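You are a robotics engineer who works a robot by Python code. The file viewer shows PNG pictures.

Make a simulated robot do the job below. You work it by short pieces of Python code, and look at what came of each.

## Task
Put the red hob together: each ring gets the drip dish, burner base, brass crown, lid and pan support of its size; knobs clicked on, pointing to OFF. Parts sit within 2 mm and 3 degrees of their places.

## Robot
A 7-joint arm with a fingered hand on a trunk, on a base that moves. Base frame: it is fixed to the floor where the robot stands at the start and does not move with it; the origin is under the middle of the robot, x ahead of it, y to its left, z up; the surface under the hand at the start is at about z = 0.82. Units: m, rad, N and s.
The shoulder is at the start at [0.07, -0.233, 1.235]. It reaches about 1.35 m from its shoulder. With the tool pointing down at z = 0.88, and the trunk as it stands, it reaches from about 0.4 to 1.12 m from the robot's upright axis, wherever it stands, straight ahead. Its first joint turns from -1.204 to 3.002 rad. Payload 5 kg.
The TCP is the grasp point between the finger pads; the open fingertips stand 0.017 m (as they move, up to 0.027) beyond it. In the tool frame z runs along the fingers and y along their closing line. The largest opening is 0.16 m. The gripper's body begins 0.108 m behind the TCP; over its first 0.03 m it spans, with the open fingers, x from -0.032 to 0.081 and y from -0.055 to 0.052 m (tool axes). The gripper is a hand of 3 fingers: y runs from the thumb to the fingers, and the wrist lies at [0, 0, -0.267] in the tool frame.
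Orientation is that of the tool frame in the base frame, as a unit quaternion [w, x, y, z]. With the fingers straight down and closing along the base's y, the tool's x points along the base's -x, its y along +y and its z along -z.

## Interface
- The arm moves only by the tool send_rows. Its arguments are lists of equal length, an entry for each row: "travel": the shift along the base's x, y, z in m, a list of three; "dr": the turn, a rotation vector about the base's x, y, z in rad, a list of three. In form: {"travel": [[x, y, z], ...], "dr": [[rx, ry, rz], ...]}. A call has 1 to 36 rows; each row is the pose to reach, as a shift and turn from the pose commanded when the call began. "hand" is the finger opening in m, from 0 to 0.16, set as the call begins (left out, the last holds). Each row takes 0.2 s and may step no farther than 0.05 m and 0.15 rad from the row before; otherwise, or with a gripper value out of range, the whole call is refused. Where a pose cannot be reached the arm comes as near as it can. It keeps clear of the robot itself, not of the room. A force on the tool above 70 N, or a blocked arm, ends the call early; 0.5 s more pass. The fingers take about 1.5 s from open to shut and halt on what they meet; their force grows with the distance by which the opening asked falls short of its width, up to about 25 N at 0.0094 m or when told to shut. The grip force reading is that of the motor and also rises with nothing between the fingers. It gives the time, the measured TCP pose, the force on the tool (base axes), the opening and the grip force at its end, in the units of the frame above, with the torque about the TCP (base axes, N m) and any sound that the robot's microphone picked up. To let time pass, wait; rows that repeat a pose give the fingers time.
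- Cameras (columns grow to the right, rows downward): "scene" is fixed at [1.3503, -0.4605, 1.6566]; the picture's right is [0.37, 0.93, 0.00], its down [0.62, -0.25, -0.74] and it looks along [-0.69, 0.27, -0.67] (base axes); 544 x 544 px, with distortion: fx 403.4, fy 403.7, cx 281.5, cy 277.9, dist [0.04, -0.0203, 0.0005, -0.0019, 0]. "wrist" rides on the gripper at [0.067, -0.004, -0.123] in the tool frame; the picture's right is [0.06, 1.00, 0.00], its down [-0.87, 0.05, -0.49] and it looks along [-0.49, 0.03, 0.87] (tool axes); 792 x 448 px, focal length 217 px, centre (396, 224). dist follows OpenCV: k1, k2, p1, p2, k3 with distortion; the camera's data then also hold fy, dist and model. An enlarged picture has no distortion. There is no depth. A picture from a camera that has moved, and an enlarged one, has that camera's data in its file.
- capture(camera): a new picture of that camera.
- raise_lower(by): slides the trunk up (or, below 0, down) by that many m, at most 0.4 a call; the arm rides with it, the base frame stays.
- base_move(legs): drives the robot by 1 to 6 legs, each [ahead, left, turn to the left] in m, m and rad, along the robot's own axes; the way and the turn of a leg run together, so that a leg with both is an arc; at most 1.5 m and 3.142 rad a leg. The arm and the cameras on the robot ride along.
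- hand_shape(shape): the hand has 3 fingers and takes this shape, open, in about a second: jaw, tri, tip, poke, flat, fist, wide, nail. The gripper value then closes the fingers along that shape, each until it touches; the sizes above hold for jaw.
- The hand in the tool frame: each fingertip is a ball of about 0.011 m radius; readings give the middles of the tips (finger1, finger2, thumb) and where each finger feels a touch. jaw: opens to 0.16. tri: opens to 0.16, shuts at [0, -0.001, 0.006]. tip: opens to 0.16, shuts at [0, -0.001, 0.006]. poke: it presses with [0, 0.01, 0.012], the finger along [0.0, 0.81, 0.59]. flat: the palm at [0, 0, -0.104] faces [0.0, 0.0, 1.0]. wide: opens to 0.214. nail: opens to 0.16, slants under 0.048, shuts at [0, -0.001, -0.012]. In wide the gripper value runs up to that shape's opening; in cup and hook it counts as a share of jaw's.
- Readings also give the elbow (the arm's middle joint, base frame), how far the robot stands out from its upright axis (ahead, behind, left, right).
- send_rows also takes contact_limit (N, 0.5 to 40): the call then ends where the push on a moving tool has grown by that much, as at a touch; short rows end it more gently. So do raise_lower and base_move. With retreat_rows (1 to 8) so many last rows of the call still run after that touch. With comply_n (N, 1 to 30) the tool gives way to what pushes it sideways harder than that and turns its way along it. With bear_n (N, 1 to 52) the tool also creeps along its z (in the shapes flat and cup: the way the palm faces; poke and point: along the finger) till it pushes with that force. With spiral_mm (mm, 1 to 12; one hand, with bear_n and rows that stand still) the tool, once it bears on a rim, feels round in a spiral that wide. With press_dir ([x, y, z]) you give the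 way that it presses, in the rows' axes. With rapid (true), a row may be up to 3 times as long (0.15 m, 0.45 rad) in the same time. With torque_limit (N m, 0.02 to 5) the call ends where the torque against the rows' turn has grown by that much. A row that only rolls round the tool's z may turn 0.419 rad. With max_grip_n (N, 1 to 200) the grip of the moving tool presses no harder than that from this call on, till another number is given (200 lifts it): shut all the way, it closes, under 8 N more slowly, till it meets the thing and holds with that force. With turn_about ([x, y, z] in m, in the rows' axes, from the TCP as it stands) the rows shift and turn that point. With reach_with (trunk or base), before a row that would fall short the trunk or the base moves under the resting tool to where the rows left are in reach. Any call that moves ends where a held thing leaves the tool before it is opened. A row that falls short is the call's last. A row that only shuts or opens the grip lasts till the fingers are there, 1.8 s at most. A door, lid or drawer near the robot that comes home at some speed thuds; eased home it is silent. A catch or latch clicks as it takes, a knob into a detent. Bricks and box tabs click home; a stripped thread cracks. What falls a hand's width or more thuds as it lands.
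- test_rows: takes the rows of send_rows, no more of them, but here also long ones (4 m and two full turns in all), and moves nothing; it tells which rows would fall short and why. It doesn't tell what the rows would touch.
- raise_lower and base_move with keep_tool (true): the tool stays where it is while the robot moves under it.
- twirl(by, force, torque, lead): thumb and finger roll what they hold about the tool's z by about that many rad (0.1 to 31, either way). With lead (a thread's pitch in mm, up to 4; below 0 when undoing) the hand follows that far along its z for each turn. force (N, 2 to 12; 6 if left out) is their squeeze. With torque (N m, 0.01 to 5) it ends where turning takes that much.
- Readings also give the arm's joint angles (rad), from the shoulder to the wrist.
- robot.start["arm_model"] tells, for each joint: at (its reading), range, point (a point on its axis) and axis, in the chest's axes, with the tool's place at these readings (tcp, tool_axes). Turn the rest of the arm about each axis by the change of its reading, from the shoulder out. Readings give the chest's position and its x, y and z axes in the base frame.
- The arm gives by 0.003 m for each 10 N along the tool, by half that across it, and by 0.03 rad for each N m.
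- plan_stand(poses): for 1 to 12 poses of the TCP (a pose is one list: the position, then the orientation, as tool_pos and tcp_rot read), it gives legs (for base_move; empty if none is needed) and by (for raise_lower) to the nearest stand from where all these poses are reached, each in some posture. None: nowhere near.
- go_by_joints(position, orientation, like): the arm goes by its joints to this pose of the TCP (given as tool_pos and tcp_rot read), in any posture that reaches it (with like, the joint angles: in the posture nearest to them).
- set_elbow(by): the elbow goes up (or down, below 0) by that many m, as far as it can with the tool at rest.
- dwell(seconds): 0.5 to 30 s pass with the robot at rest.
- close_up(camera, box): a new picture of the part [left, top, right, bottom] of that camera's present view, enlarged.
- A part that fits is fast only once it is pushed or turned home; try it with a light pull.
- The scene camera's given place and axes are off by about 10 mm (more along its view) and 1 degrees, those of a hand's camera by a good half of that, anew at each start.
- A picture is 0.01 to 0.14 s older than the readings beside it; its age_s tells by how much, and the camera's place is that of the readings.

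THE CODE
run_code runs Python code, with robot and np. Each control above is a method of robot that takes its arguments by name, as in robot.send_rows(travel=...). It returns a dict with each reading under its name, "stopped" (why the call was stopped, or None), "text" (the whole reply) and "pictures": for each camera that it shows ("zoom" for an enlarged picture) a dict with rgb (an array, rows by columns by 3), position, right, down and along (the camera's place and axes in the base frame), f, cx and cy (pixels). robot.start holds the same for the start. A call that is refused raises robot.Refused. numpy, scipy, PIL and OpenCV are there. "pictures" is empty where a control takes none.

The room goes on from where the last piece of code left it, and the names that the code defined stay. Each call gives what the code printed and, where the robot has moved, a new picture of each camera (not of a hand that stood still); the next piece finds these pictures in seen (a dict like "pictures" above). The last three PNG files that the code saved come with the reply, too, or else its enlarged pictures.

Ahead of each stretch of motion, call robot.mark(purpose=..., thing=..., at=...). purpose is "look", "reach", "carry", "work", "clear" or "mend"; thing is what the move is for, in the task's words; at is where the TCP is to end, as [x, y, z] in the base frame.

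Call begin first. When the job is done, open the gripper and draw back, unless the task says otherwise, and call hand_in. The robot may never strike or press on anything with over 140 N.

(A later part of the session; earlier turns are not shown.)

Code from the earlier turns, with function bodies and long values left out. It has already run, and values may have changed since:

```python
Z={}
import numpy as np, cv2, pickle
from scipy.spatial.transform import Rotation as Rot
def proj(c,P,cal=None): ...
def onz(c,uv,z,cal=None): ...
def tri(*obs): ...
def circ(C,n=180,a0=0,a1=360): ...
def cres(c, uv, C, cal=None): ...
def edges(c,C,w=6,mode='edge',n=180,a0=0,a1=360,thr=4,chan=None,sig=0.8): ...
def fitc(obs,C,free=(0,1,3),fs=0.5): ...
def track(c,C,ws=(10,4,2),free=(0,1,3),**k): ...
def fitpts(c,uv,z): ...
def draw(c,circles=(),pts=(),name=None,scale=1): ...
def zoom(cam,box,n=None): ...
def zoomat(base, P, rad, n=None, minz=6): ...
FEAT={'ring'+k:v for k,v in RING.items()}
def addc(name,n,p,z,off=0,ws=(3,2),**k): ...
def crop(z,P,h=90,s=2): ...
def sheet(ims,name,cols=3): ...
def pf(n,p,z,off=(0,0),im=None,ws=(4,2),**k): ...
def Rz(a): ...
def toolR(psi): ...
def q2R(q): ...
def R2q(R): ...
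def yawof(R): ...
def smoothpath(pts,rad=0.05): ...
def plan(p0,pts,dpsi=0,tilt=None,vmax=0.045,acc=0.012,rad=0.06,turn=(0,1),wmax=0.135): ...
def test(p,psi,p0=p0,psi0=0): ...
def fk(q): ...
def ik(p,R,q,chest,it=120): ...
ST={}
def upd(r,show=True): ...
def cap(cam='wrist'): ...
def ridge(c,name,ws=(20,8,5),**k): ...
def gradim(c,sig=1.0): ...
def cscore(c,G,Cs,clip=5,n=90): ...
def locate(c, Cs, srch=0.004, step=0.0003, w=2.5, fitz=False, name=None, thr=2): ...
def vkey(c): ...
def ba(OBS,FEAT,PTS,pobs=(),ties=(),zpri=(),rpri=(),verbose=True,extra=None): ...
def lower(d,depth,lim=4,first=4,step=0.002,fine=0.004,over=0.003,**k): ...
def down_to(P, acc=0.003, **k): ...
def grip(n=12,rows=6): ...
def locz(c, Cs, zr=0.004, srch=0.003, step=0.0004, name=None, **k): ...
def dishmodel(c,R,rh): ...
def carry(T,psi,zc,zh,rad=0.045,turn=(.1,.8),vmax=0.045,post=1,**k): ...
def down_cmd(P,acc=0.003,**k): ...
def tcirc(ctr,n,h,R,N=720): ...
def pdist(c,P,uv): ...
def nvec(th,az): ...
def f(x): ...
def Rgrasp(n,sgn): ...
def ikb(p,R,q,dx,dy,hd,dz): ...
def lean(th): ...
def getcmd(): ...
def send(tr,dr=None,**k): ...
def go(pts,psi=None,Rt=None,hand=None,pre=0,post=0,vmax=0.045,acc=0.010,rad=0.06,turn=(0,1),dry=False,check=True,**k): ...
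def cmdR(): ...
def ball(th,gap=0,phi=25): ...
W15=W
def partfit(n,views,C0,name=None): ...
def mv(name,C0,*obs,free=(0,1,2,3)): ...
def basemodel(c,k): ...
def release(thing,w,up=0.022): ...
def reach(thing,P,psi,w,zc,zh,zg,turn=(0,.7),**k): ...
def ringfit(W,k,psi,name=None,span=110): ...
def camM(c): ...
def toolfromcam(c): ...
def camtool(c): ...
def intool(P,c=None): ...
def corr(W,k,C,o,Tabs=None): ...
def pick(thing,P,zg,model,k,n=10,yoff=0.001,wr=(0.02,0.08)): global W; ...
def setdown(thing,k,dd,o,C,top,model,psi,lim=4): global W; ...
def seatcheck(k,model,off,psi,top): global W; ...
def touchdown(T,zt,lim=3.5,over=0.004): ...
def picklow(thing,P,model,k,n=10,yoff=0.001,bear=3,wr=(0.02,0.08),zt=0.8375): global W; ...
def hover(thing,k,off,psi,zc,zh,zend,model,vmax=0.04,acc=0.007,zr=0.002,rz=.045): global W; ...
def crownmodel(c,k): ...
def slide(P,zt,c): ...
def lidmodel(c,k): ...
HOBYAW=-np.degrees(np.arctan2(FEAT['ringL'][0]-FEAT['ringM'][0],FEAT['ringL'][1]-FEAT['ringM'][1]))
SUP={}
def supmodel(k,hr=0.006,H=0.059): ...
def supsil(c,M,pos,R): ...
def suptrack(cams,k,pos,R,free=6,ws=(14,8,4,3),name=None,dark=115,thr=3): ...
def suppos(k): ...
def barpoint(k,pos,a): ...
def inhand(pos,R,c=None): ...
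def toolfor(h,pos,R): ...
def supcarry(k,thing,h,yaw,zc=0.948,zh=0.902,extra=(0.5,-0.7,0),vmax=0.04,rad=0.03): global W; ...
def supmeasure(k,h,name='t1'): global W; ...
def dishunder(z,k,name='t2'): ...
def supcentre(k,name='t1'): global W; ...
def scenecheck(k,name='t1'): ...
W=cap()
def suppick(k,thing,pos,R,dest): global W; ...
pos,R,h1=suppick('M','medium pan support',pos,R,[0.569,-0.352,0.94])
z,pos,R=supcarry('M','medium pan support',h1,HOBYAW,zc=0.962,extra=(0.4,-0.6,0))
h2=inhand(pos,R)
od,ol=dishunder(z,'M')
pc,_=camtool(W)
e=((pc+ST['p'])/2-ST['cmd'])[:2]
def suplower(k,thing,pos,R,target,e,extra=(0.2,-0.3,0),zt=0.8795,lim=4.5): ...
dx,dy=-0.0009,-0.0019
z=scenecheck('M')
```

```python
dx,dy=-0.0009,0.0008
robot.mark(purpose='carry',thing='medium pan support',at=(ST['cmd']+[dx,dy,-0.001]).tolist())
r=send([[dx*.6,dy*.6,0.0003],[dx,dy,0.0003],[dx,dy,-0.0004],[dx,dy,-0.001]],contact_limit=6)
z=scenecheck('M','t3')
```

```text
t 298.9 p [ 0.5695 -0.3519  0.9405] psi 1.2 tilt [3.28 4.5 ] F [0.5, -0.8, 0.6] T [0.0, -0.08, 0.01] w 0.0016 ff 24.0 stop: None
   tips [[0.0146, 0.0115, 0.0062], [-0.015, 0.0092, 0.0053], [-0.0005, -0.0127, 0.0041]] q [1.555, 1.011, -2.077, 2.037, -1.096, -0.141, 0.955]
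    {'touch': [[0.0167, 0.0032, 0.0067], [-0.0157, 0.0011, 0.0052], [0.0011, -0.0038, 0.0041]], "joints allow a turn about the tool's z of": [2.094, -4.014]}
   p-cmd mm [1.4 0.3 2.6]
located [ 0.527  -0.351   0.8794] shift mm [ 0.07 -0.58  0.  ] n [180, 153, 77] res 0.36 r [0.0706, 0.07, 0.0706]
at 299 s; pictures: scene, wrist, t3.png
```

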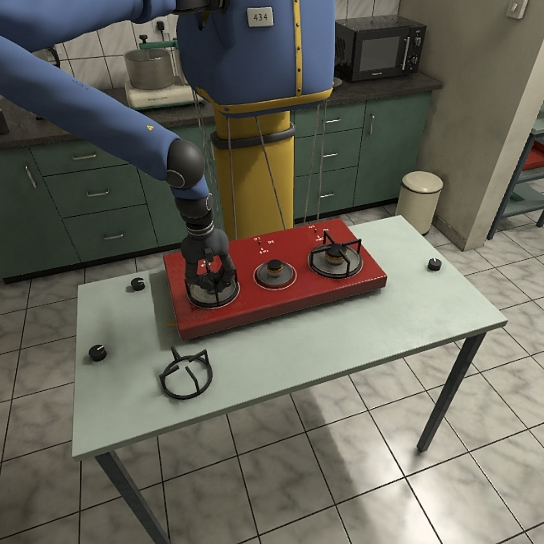

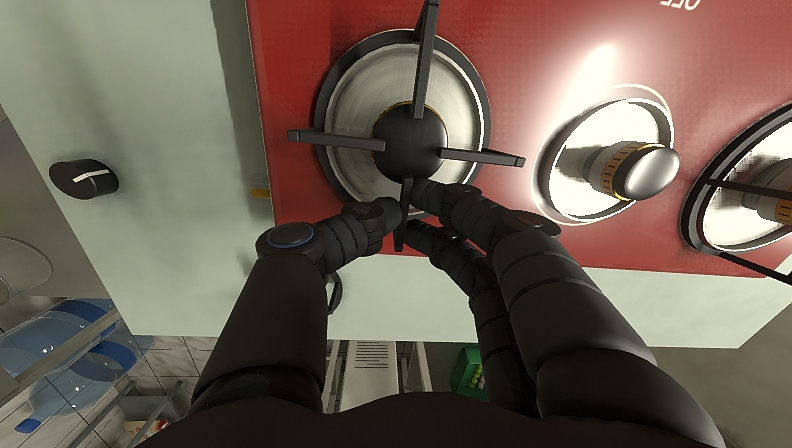

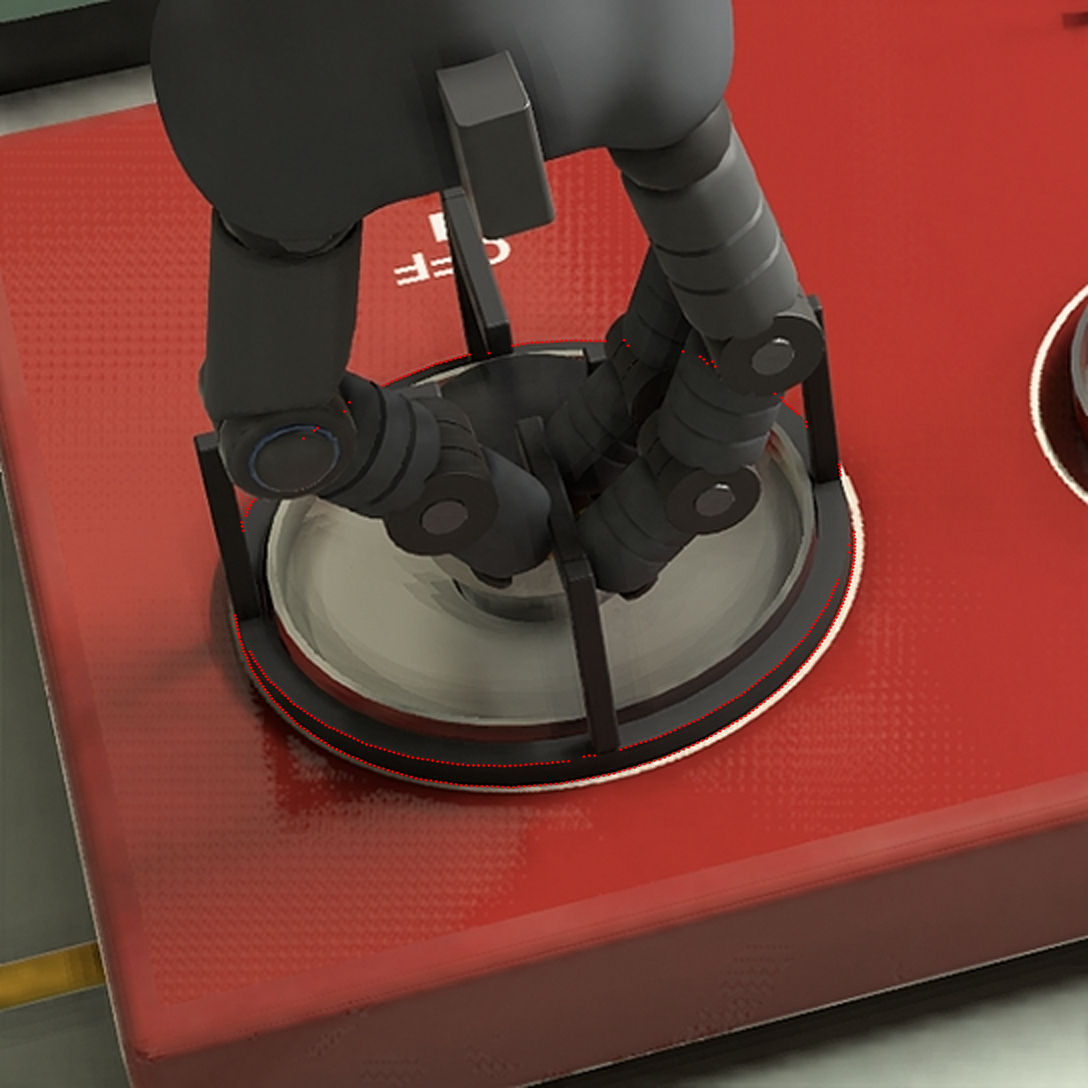

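```python
getcmd()
r=release('medium pan support',0.030,up=0.026)
pos,R=suppos('S');a=SUP['S']['a'];P=barpoint('S',pos,a)
r=reach('small pan support',P,a,0.030,0.975,0.906,0.880)
W=cap();z=zoomat(W,pos+[0,0,.02],.09,'w29')
pos,R=suptrack([z],'S',pos,R,name='t2')
p,Rt=camtool(W);a=np.degrees(np.arctan2(R[1,0],R[0,0]));print('bar point in tool',Rt.T@(barpoint('S',pos,a)-p),'yaw diff',a-yawof(Rt))
z=scenecheck('M')
```

```text
t 301.2 p [ 0.5685 -0.3526  0.9646] psi 1.1 tilt [3.51 4.5 ] F [0.0, 0.4, 0.0] T [0.0, 0.03, 0.01] w 0.0304 ff 0.0 stop: None
   tips [[0.0147, 0.0262, 0.0057], [-0.015, 0.026, 0.0062], [0.0, -0.0266, 0.0055]] q [1.583, 1.026, -2.058, 2.063, -1.136, -0.119, 0.972]
    {"joints allow a turn about the tool's z of": [2.094, -4.014]}
   p-cmd mm [ 0.6 -0.2  0.7]
t 303.7 p [ 0.7775 -0.4663  0.9045] psi 16.1 tilt [ 0.13 -0.1 ] F [-0.6, 0.3, 0.6] T [0.0, 0.02, -0.02] w 0.0304 ff 0.1 stop: None
   tips [[0.0147, 0.0262, 0.0057], [-0.015, 0.026, 0.0062], [0.0, -0.0266, 0.0055]] q [1.552, 0.873, -2.1, 1.506, -1.028, 0.016, 0.361]
    {"joints allow a turn about the tool's z of": [2.793, -3.491]}
   p-cmd mm [ 1.1 -1.2 -1.5]
support S [ 0.7393 -0.4753  0.8204] yaw 16.40 tilt (deg, its up axis x y) [-0.23 -0.22] n 298 res 0.28
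bar point in tool [0.0007 0.0021 0.0261] yaw diff 0.3650994172885156
located [ 0.527  -0.351   0.8794] shift mm [ 0.04 -0.59  0.  ] n [180, 153, 106] res 0.36 r [0.0707, 0.0701, 0.0705]
at 304 s; pictures: scene, wrist, t2.png, t1.png
```

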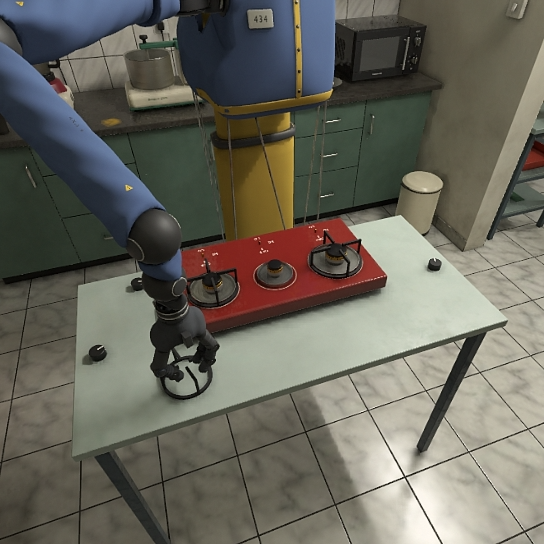

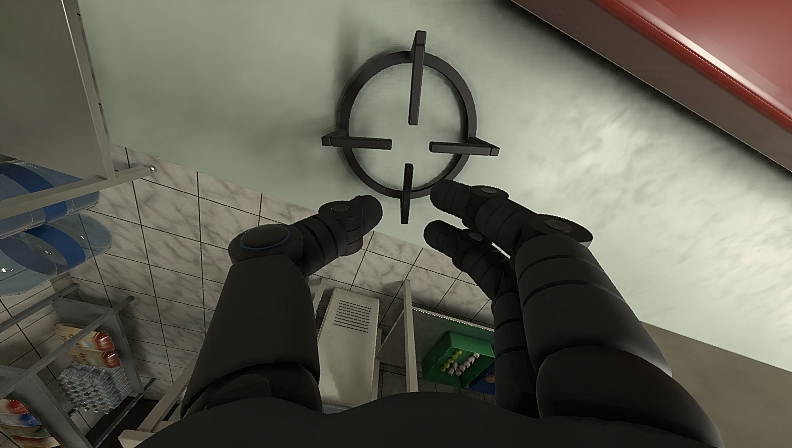

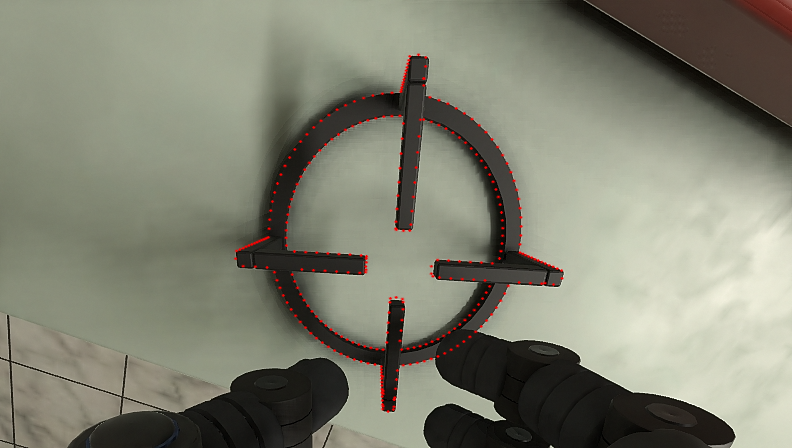

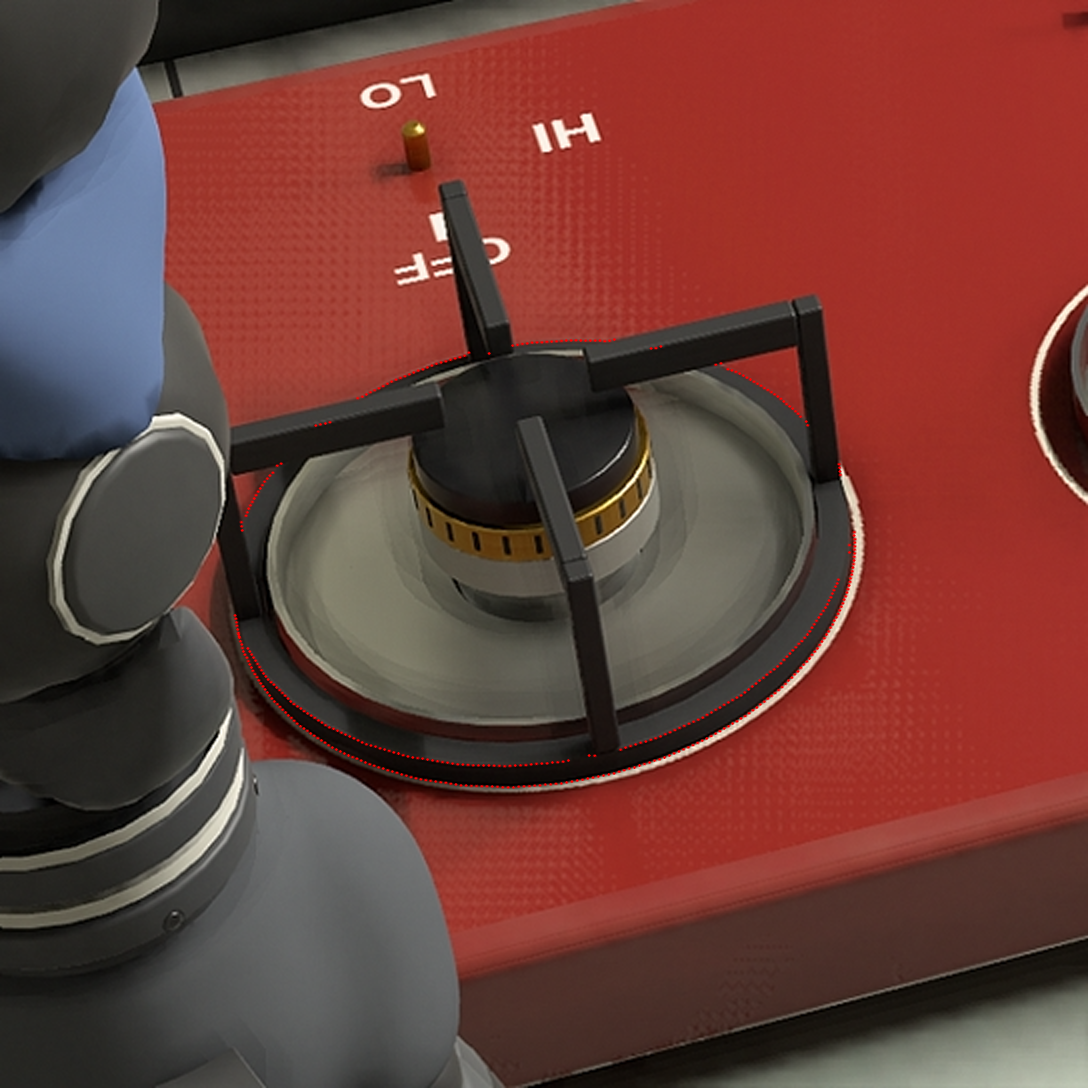

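```python
pos,R,h1=suppick('S','small pan support',pos,R,[0.573,-0.172,0.94]);print(h1[0])
assert np.degrees(np.linalg.norm(R[:2,2]))<8
z,pos,R=supcarry('S','small pan support',h1,HOBYAW,zc=0.962,zh=0.904,extra=(0.8,-1.2,0))
h2=inhand(pos,R);print(h2[0],np.degrees(Rot.from_matrix(h2[1]@h1[1].T).as_rotvec()))
od,ol=dishunder(z,'S','t3')
pc,_=camtool(W);e=((pc+ST['p'])/2-ST['cmd'])[:2];print('support',pos,'dish',od,'lid',ol,'e',e)
```

```text
t 305.2 p [ 0.7782 -0.4642  0.8804] psi 16.1 tilt [ 0.13 -0.1 ] F [0.2, -0.5, -0.1] T [0.0, 0.0, 0.0] w 0.0304 ff 0.1 stop: None
   tips [[0.0147, 0.0262, 0.0057], [-0.015, 0.026, 0.0062], [0.0, -0.0266, 0.0055]] q [1.506, 0.855, -2.1, 1.473, -0.99, 0.007, 0.353]
    {"joints allow a turn about the tool's z of": [2.793, -3.491]}
   p-cmd mm [1.6 0.4 0.4]
t 307.5 p [ 0.7767 -0.463   0.8803] psi 16.1 tilt [ 0.24 -0.08] F [0.3, 0.7, -0.1] T [-0.01, -0.01, 0.02] w 0.0033 ff 24.0 stop: None
   tips [[0.0153, 0.0117, 0.0068], [-0.0147, 0.0117, 0.0052], [0.0001, -0.0096, 0.0038]] q [1.506, 0.855, -2.1, 1.475, -0.99, 0.005, 0.353]
    {'mean force': [-0.04, 0.09, 0.0], 'touch': [[0.0157, 0.0039, 0.0062], [-0.0148, 0.0045, 0.005], [-0.0001, -0.0016, 0.0038]], "joints allow a turn about the tool's z of": [2.793, -3.491]}
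   p-cmd mm [0.1 1.6 0.3]
t 309.2 p [ 0.7786 -0.4651  0.9037] psi 16.2 tilt [ 0.13 -0.1 ] F [-0.1, 0.1, -2.4] T [0.03, -0.1, 0.03] w 0.0033 ff 24.5 stop: None
   tips [[0.0153, 0.0117, 0.0068], [-0.0147, 0.0117, 0.0052], [0.0001, -0.0096, 0.0038]] q [1.534, 0.873, -2.087, 1.501, -1.021, 0.007, 0.358]
    {'touch': [[0.0152, 0.0039, 0.0055], [-0.0147, 0.0034, 0.0043], [0.0001, -0.002, 0.0042]], "joints allow a turn about the tool's z of": [2.793, -3.491]}
   p-cmd mm [ 2.  -0.5  0.7]
support S [ 0.7423 -0.4763  0.8413] yaw 16.58 tilt (deg, its up axis x y) [-2.59  0.79] n 268 res 0.26
[ 0.0376 -0.0008  0.0615]
t 313.4 p [ 0.5735 -0.1729  0.9626] psi -2.5 tilt [2.37 3.5 ] F [0.5, 0.5, -2.3] T [-0.03, -0.06, -0.02] w 0.0032 ff 23.8 stop: None
   tips [[0.0153, 0.0117, 0.0068], [-0.0147, 0.0117, 0.0052], [0.0001, -0.0096, 0.0038]] q [1.541, 0.707, -1.99, 2.1, -1.169, -0.171, 1.393]
    {'touch': [[0.0153, 0.0046, 0.0062], [-0.0144, 0.0036, 0.0051], [0.0005, -0.0018, 0.0039]], "joints allow a turn about the tool's z of": [1.571, -4.363]}
   p-cmd mm [-1.2  0.9 -0.5]
support S [ 0.5325 -0.1701  0.9019] yaw -2.01 tilt (deg, its up axis x y) [ 0.34 -0.13] n 228 res 0.32
[ 0.0364 -0.0014  0.0624] [ 0.6123 -1.1203 -0.1071]
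located [ 0.5339 -0.171   0.8894] shift mm [ 0.31 -0.83  0.  ] n [143, 104] res 0.23 r [0.0519, 0.0498]
located [ 0.5341 -0.171   0.9221] shift mm [ 0.5  -0.87  0.  ] n [142] res 0.51 r [0.0198]
support [ 0.5325 -0.1701  0.9019] dish [ 0.5339 -0.171   0.8894  0.0519] lid [ 0.5341 -0.171   0.9221  0.0198] e [-0.0016  0.0008]
at 313 s; pictures: scene, wrist, t2.png, t1.png, t3.png
```

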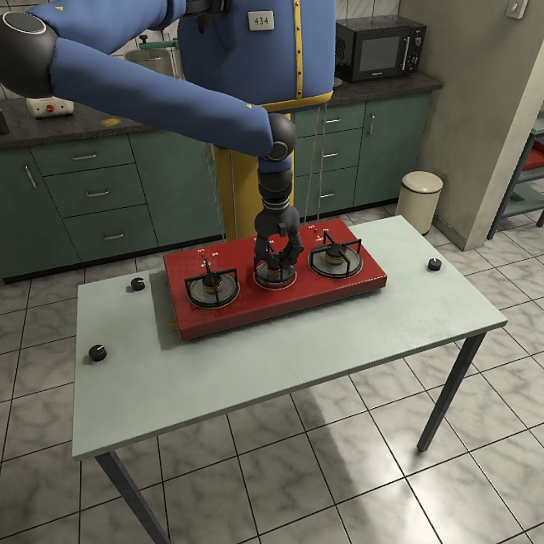

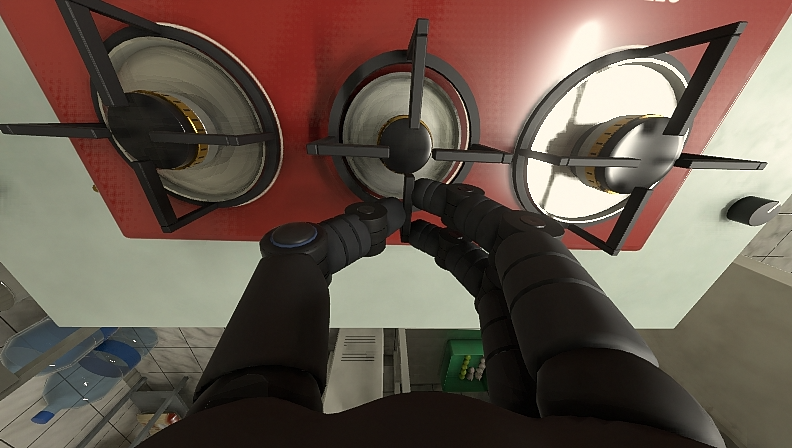

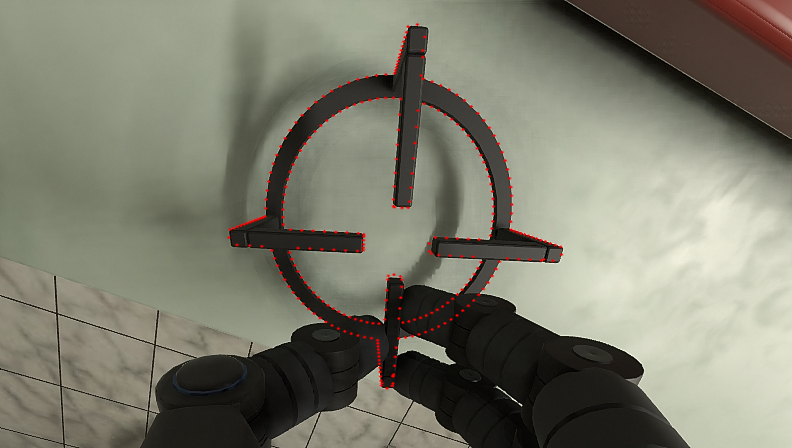

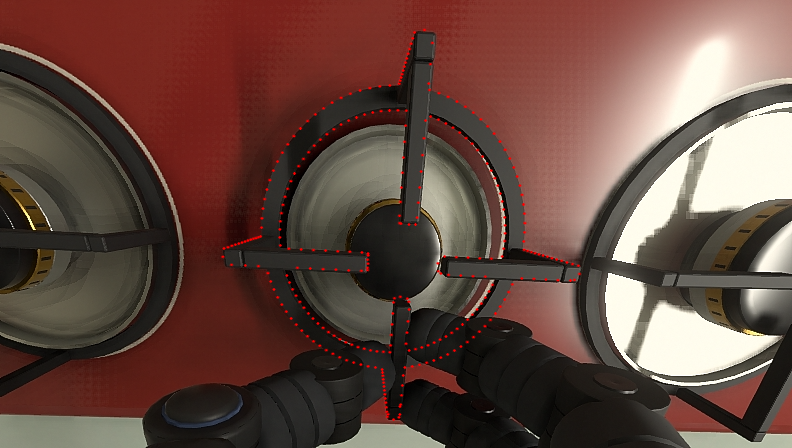

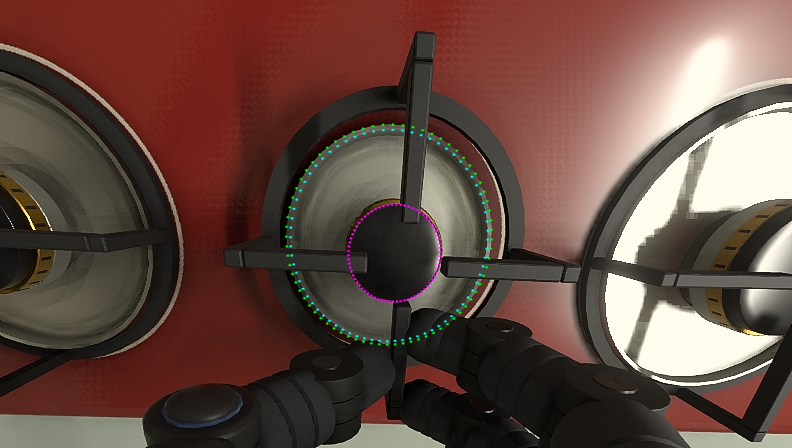

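```python
r=suplower('S','small pan support',pos,R,np.array([0.5334,-0.1710]),e)
supcentre('S','t2');z=scenecheck('S')
```

```text
shift [-0.0003 -0.0004  0.0002] turn [ 0.0791 -0.0506 -0.1175] depth 0.022351463699207264
t 318.0 p [ 0.5739 -0.1744  0.9394] psi -2.6 tilt [2.94 3.26] F [-0.2, 0.2, -1.5] T [-0.01, -0.09, 0.01] w 0.0035 ff 23.5 stop: stopped in row 20: the force on the tool changed by as much as was asked; the commanded pose now lies on the row's line, as far along as the tool got
   tips [[0.0153, 0.0117, 0.0068], [-0.0147, 0.0117, 0.0052], [0.0001, -0.0096, 0.0038]] q [1.504, 0.71, -1.995, 2.073, -1.143, -0.201, 1.358]
    {'touch': [[0.0148, 0.0042, 0.0052], [-0.0154, 0.0036, 0.0056], [0.0003, -0.0022, 0.0038]], "joints allow a turn about the tool's z of": [1.571, -4.363], 'stopped in row 20': "the force on the tool changed by as much as was asked; the commanded pose now lies on the row's line, as far along as the tool got"}
   cmd (read back) [ 0.575  -0.1737  0.9392] planned [ 0.5744 -0.1742  0.9363]
   p-cmd mm [-0.7 -0.4  0.2]
located [ 0.5346 -0.1722  0.8854] shift mm [ 1.06 -2.05  0.  ] n [115] res 0.50 r [0.0603]
located [ 0.534  -0.1714  0.8894] shift mm [ 0.37 -1.29  0.  ] n [129, 128] res 0.57 r [0.0521, 0.05]
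located [ 0.5345 -0.1716  0.9235] shift mm [ 0.88 -1.46  1.32] n [115] res 0.68 r [0.0198]
support-lid [ 0.0002 -0.0006] dish-lid [-0.0005  0.0002]
located [ 0.5344 -0.1709  0.8794] shift mm [ 0.82 -0.81  0.  ] n [180, 157, 46] res 0.16 r [0.0605, 0.0601, 0.0602]
at 318 s; pictures: scene, wrist, t2.png, t1.png
```

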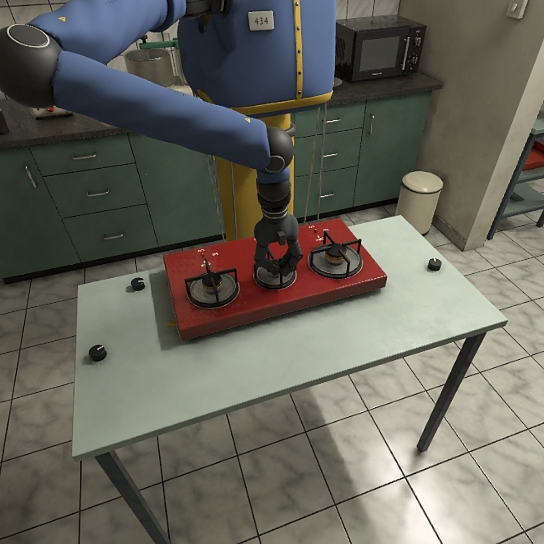

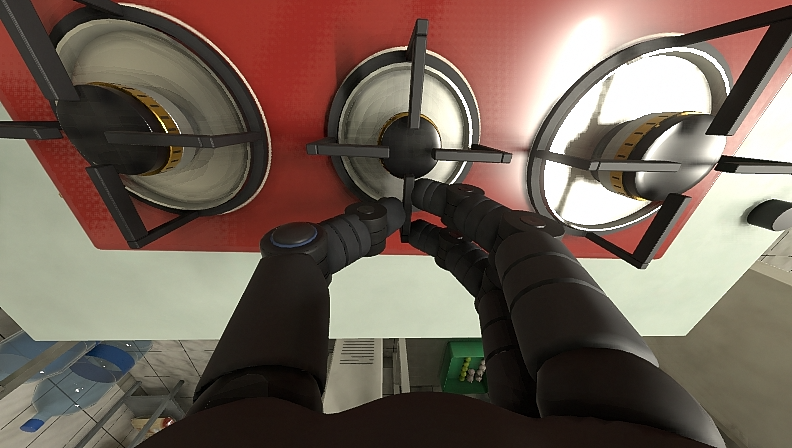

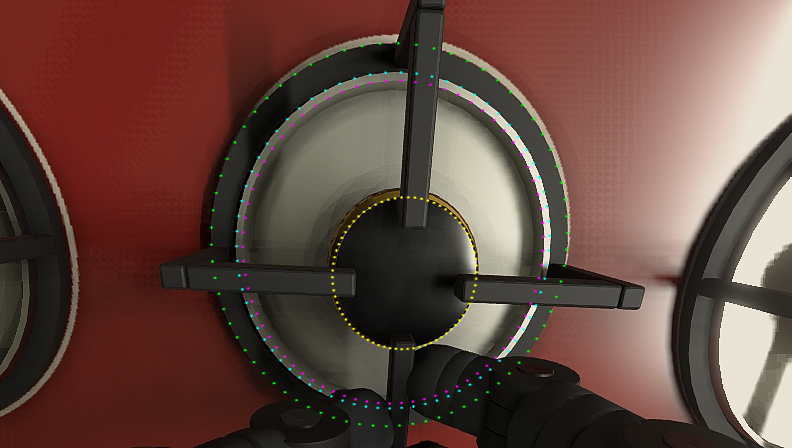

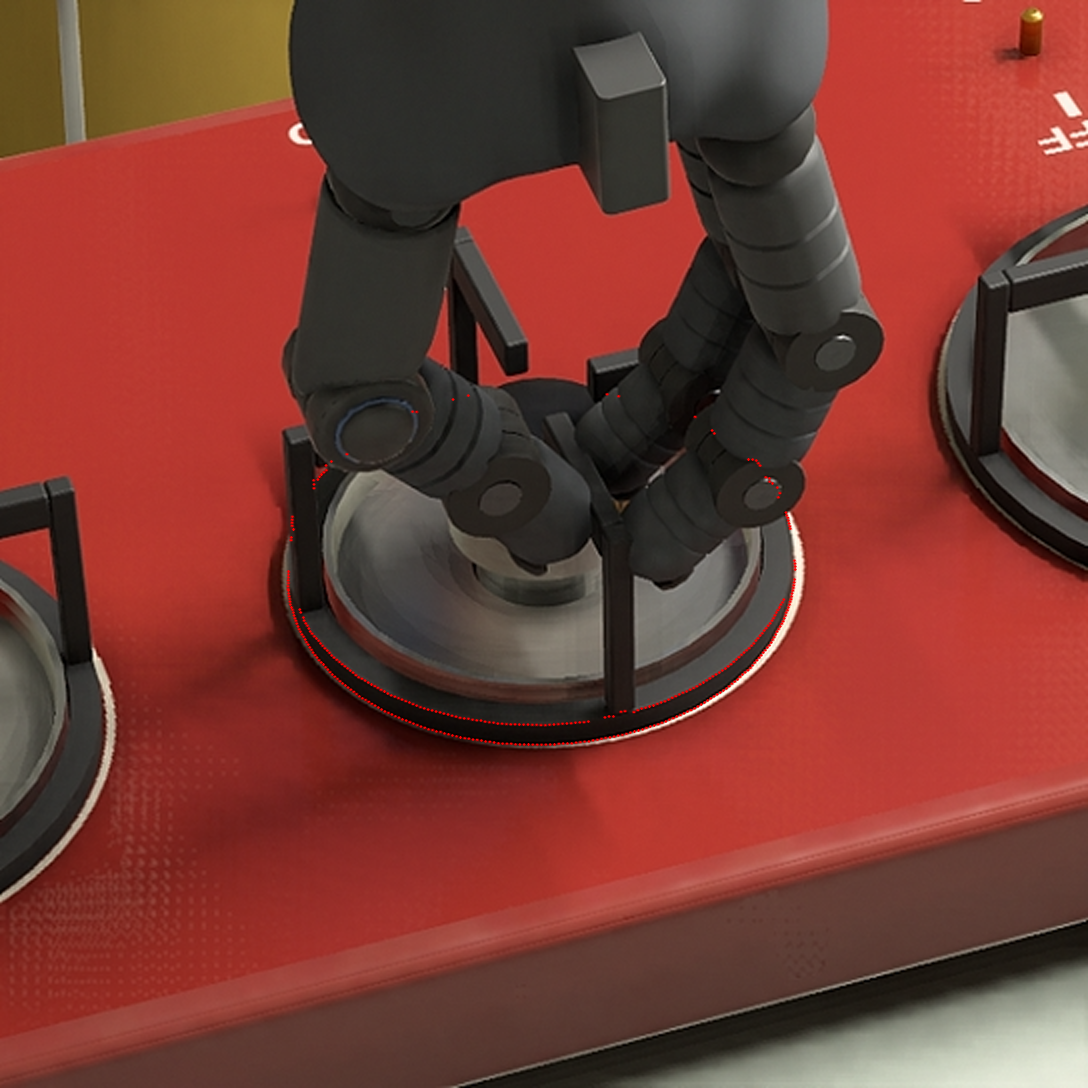

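```python
S=cap('scene');ims=[]
hx=np.array([np.cos(np.radians(HOBYAW)),np.sin(np.radians(HOBYAW)),0])
STEM={}
for k,im in zip('MSL','abc'):
    P=FEAT['ring'+k][:3]-0.153*hx;STEM[k]=P;c=crop(Z[im],P+[0.008,0,0.004],h=50,s=5);Z['stem'+k]=c
    ims.append(draw(c,[[*P,0.003],[P[0],P[1],P[2]+.012,0.003]],[proj(c,P+hx*0.026)]))
sheet(ims,'t1')
sheet([draw(Z['w4stem'],[[*STEM['M'],.003],[*(STEM['M']+[0,0,.012]),.003]]),draw(Z['w15stem'],[[*STEM['S'],.003],[*(STEM['S']+[0,0,.012]),.003]])],'t2',2)
KR=0.019;KH=0.022
def knobmodel(c,cam=None):
    t=cam['position'];a=np.degrees(np.arctan2(t[1]-c[1],t[0]-c[0]))
    return [[c[0],c[1],c[2]-0.001,KR-0.0002,a+95,a+265],[c[0],c[1],c[2]-KH+0.0005,KR-0.0002,a-60,a+60]]
def pointer(c,K,thr=0.55):
    g=c['rgb'].astype(float).min(2);yy,xx=np.mgrid[:g.shape[0],:g.shape[1]];P=onz(c,np.c_[xx.ravel()+.5,yy.ravel()+.5],K[2]+0.0002)[:,:2]-K[:2]
    r=np.hypot(*P.T);ins=r<0.0155;v=g.ravel();lo=np.median(v[ins]);hi=np.percentile(v[ins],98.5);m=ins&(v>lo+thr*(hi-lo))
    Q=P[m];mu=Q.mean(0);w,V=np.linalg.eigh(np.cov(Q.T));d=V[:,1]*np.sign(V[:,1]@mu);s=(Q-mu)@d;mid=abs(s)<0.8*abs(s).max()
    nn=np.array([-d[1],d[0]]);b=np.polyfit(s[mid],((Q-mu)@nn)[mid],1)
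    a1=np.degrees(np.arctan2(d[1],d[0])+b[0]);a2=np.degrees(np.arctan2(mu[1],mu[0]));print('   pointer by its line %.2f, by its place %.2f, from r %.4f, n %d'%(a1,a2,(Q@d).min(),m.sum()));return a1,a2
KN={};ims=[]
for n,P0,vs in [('k1',[.371,-.546],['w20k1','w23k1']),('k2',[.592,-.669],['w19k2','w23k2','w24k2']),('k3',[.625,.329],['w7k3','w28k3'])]:
    L=[]
    for v in vs:
        c=Z[v];o,U=locate(c,knobmodel([*P0,0.82+KH],c),srch=0.004,step=0.0004,w=3);K=o[0][:3]+[0,0,.001];L.append([*K,*pointer(c,K)]);ims.append(cv2.resize(draw(c,[],U),(396,224)))
    KN[n]=np.mean(L,0);print(n,KN[n])
sheet(ims,'t3',4)
```

```text
located [ 0.3672 -0.5475  0.841 ] shift mm [-3.84 -1.52  0.  ] n [145, 131] res 0.65 r [0.0187, 0.0186]
   pointer by its line 73.06, by its place 73.10, from r 0.0033, n 1138
located [ 0.369 -0.545  0.841] shift mm [-2.    1.02  0.  ] n [158, 164] res 0.23 r [0.0188, 0.0188]
   pointer by its line 72.92, by its place 73.52, from r 0.0029, n 1063
k1 [ 0.3681 -0.5462  0.842  72.9937 73.3098]
located [ 0.5911 -0.6708  0.841 ] shift mm [-0.87 -1.81  0.  ] n [70, 180] res 0.52 r [0.019, 0.0189]
   pointer by its line 115.40, by its place 115.67, from r 0.0025, n 813
located [ 0.5906 -0.6682  0.841 ] shift mm [-1.35  0.78  0.  ] n [171, 177] res 0.30 r [0.0188, 0.0188]
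   pointer by its line 115.40, by its place 115.15, from r 0.0028, n 765
located [ 0.5911 -0.6693  0.841 ] shift mm [-0.93 -0.33  0.  ] n [180, 170] res 0.29 r [0.0188, 0.0188]
   pointer by its line 115.94, by its place 114.61, from r 0.0029, n 1149
k2 [  0.591   -0.6695   0.842  115.5795 115.1435]
located [0.6245 0.3283 0.841 ] shift mm [-0.48 -0.71  0.  ] n [166, 178] res 0.29 r [0.0188, 0.0188]
   pointer by its line 155.00, by its place 154.28, from r 0.0030, n 1085
located [0.6236 0.3286 0.841 ] shift mm [-1.37 -0.37  0.  ] n [170, 180] res 0.20 r [0.0188, 0.0188]
   pointer by its line 155.27, by its place 155.01, from r 0.0032, n 1041
k3 [  0.6241   0.3285   0.842  155.1342 154.6465]
at 318 s; pictures: t1.png, t2.png, t3.png
```

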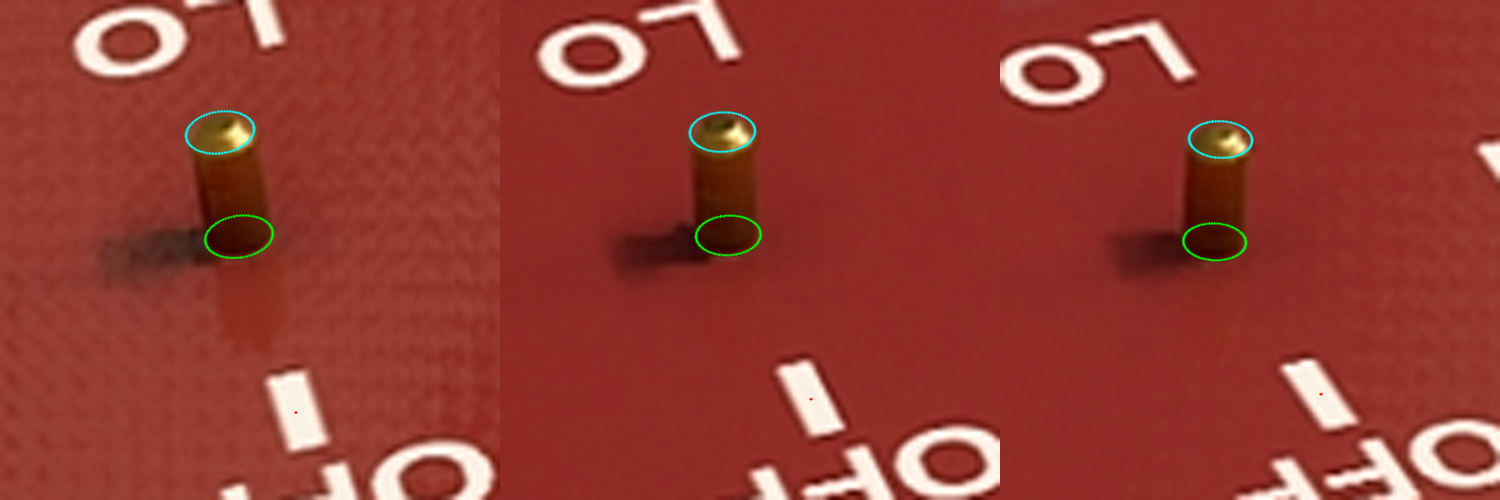

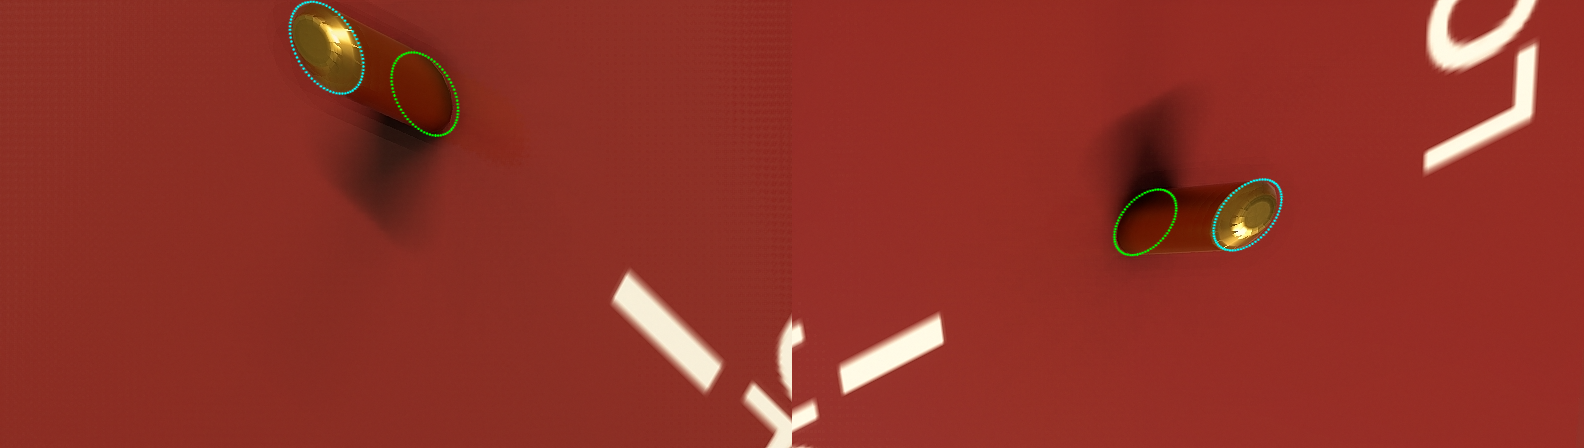

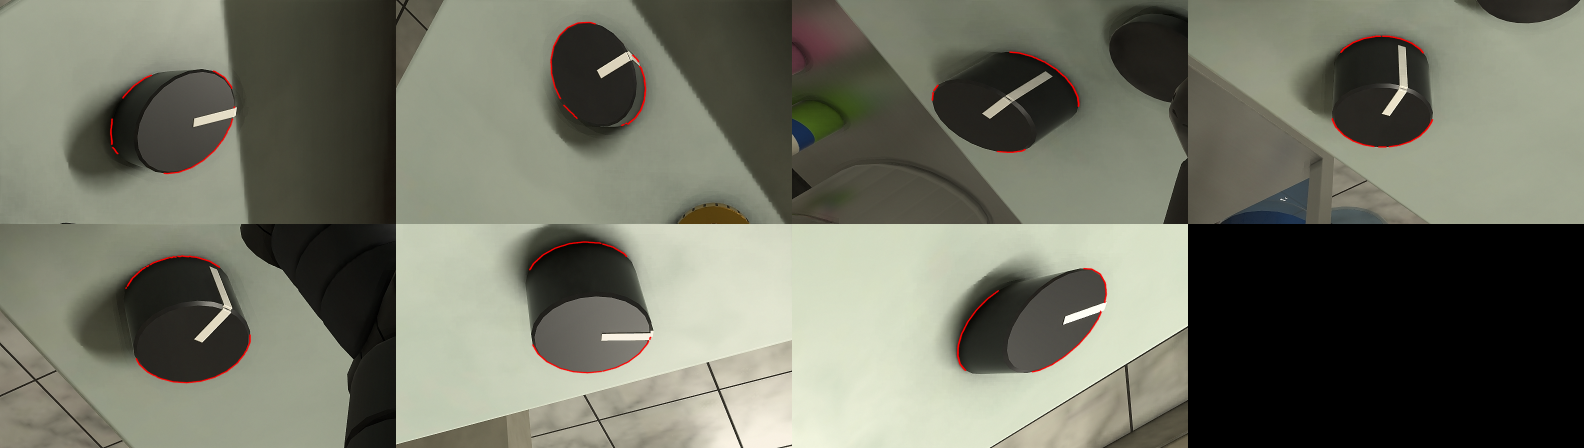

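```python
r=release('small pan support',0.030,up=0.026)
K=KN['k2'];ang=(K[3]+K[4])/2;psiK=ang
r=reach('knob',K,psiK,0.056,0.98,0.872,0.841,turn=(0.05,.85))
W=cap();z=zoomat(W,K[:3]-[0,0,.008],.035,'w30')
o,U=locate(z,knobmodel(K[:3],z),srch=0.004,step=0.0004,w=3,name='t2');Kp=o[0][:3]+[0,0,.001];print(pointer(z,Kp),intool(Kp),yawof(camtool(W)[1]))
z=scenecheck('S')
```

```text
t 320.2 p [ 0.574  -0.1738  0.9648] psi -2.6 tilt [2.93 2.92] F [0.1, 0.3, 0.6] T [0.01, 0.0, -0.01] w 0.0304 ff 0.1 stop: None
   tips [[0.0146, 0.026, 0.0063], [-0.0157, 0.0253, 0.007], [0.0, -0.0277, 0.005]] q [1.532, 0.719, -1.976, 2.103, -1.173, -0.182, 1.384]
    {"joints allow a turn about the tool's z of": [1.571, -4.363]}
   p-cmd mm [-0.6  0.2 -0.4]
t 325.2 p [ 0.5904 -0.6687  0.8714] psi 115.6 tilt [0.41 0.01] F [0.5, 0.5, 0.8] T [0.0, 0.0, 0.01] w 0.0561 ff 0.1 stop: None
   tips [[0.0152, 0.0377, 0.0058], [-0.0149, 0.0396, 0.0071], [0.0001, -0.0401, 0.0052]] q [1.529, 1.293, -2.14, 1.655, -0.962, -0.061, -1.67]
    {"joints allow a turn about the tool's z of": [4.712, -1.396]}
   p-cmd mm [-0.6  0.8 -0.6]
located [ 0.5904 -0.6688  0.841 ] shift mm [-0.56  0.64  0.  ] n [179, 137] res 0.35 r [0.0188, 0.0189]
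   pointer by its line 115.52, by its place 115.64, from r 0.0031, n 1678
(np.float64(115.51867285980205), np.float64(115.63825273193089)) [-0.0003  0.0005  0.0301] 115.45517182333784
located [ 0.5344 -0.171   0.8794] shift mm [ 0.8  -0.84  0.  ] n [180, 155, 86] res 0.16 r [0.0605, 0.0601, 0.0602]
at 325 s; pictures: scene, wrist, t2.png, t1.png
```

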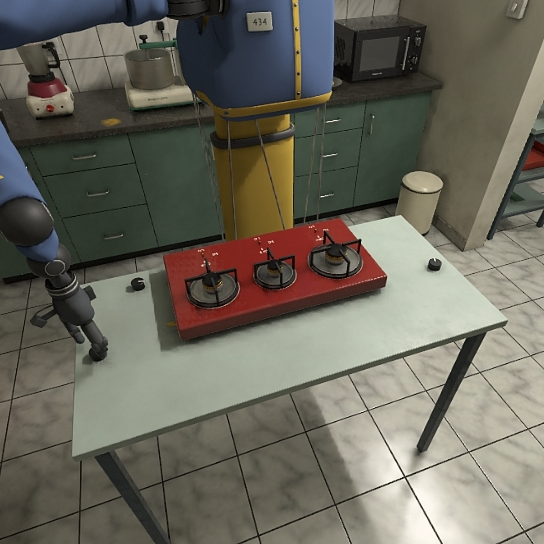

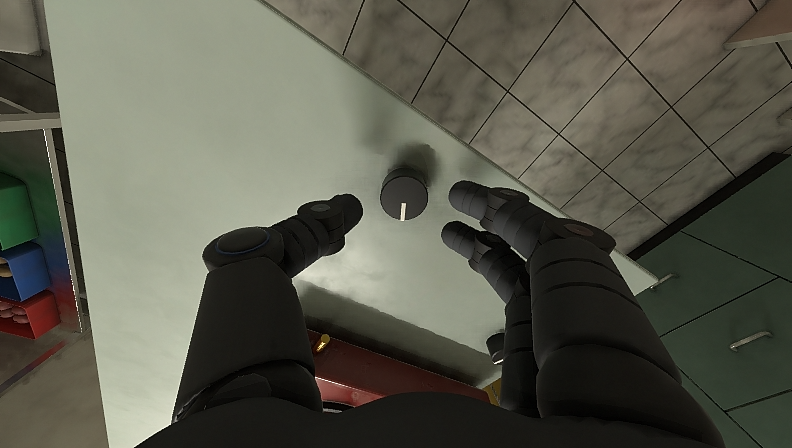

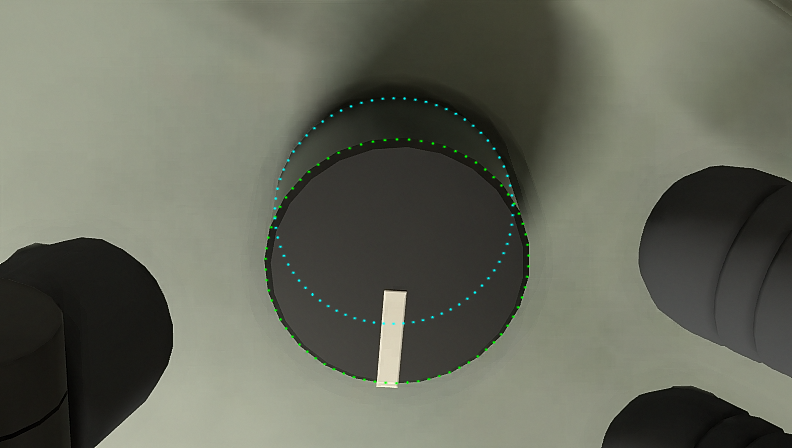

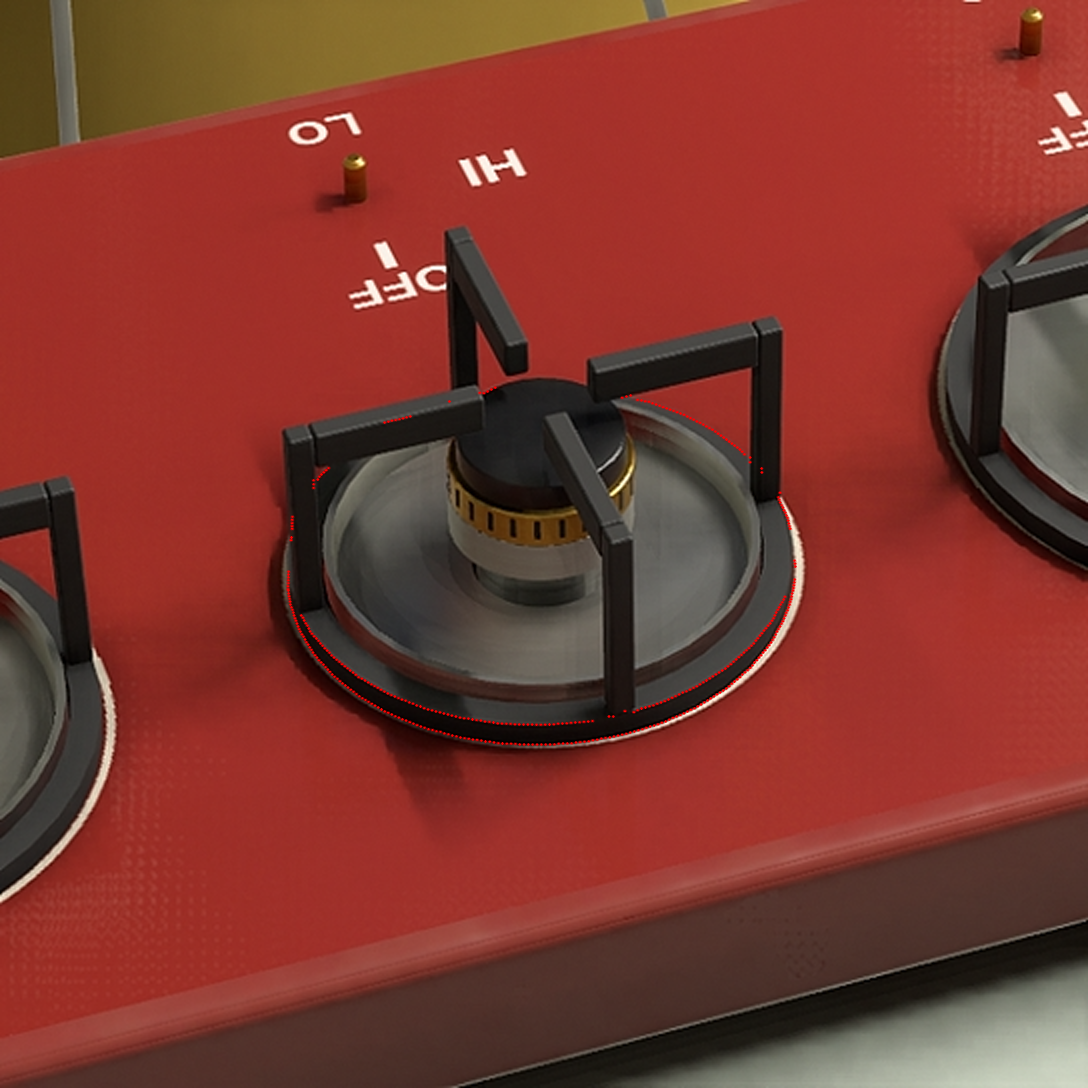

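```python
def knobinhand(zt=None,name='t2',guess=None):
    global W
    W=cap();p,R=camtool(W);c=p+R@(np.array([0,0.0005,-0.0015]) if guess is None else guess);z=zoomat(W,c-[0,0,.008],.035)
    a=np.degrees(np.arctan2(W['position'][1]-c[1],W['position'][0]-c[0]))
    mod=knobmodel(c,z)+[[c[0],c[1],c[2],KR-0.0012]]
    o,U=locz(z,mod,zr=0.002,srch=0.002,w=2.5);K=o[2][:3].copy()
    if zt is not None: K=(K+slide(K,zt,W))/2
    a1,a2=pointer(z,o[2][:3]);draw(z,[],U,name=name)
    h=intool(K,W);rel=(0.7*a1+0.3*a2-yawof(R)+180)%360-180;print('knob top in tool',h,'pointer - hand yaw %.2f'%rel);return K,h,rel,0.7*a1+0.3*a2
def knobpick(Kp,K0):
    T=(Kp[:2]+K0[:2])/2-(ST['Rc']@[0,0.0005,0])[:2]
    robot.mark(purpose='reach',thing='knob',at=[T[0],T[1],0.8405])
    down_cmd([T[0],T[1],0.8405],acc=0.004);r=grip(22,6)
    assert all(t is not None for t in r['touch']) and r['finger_force']>12
    return knobinhand(zt=-0.0012)
Kh,hk,rel,_=knobpick(Kp,KN['k2'])
# flat picture of the markings round a stem, in the hob's axes
hy=np.array([-hx[1],hx[0],0]);GX=np.arange(-0.055,0.055,0.0002);GY=np.arange(-0.05,0.055,0.0002)
def rect(c,P):
    u,v=np.meshgrid(GX,GY,indexing='ij');Q=P+u.reshape(-1,1)*hx+v.reshape(-1,1)*hy;uv=proj(c,Q)-.5
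    return cv2.remap(c['rgb'],uv[:,0].reshape(u.shape).astype(np.float32),uv[:,1].reshape(u.shape).astype(np.float32),cv2.INTER_CUBIC)
sheet([rect(Z[im],STEM[k]) for k,im in zip('MSL','abc')]+[rect(Z['w15stem'],STEM['S']),rect(W15,STEM['S']),rect(Z['w4stem'],STEM['M'])],'t1')
```

```text
t 326.5 p [ 0.5905 -0.6685  0.8397] psi 115.6 tilt [0.41 0.01] F [0.1, 0.6, 0.6] T [-0.03, 0.01, -0.04] w 0.0561 ff 0.0 stop: None
   tips [[0.0152, 0.0377, 0.0058], [-0.0149, 0.0396, 0.0071], [0.0001, -0.0401, 0.0052]] q [1.473, 1.264, -2.143, 1.618, -0.906, -0.061, -1.672]
    {"joints allow a turn about the tool's z of": [4.712, -1.396]}
   p-cmd mm [-0.6  0.4 -0.8]
t 328.7 p [ 0.5904 -0.6685  0.8397] psi 115.6 tilt [0.41 0.01] F [1.0, 0.2, -0.5] T [0.01, 0.01, 0.0] w 0.0286 ff 21.8 stop: None
   tips [[0.0151, 0.0251, 0.0065], [-0.0151, 0.0225, 0.0059], [-0.0008, -0.0256, 0.0035]] q [1.473, 1.264, -2.143, 1.618, -0.904, -0.061, -1.672]
    {'mean force': [-0.17, -0.21, 0.1], 'touch': [[0.0109, 0.0189, 0.0061], [-0.0111, 0.0147, 0.0069], [0.0017, -0.0166, 0.0036]], "joints allow a turn about the tool's z of": [4.712, -1.396]}
   p-cmd mm [-0.7  0.4 -0.8]
located [ 0.59   -0.6704  0.8403] shift mm [-0.12 -0.05 -0.31] n [122, 128, 128] res 0.48 r [0.0188, 0.0188, 0.0178]
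   pointer by its line 113.34, by its place 114.06, from r 0.0031, n 1785
knob top in tool [ 0.001   0.0018 -0.0017] pointer - hand yaw -1.97
at 329 s; pictures: scene, wrist, t2.png, t1.png
```

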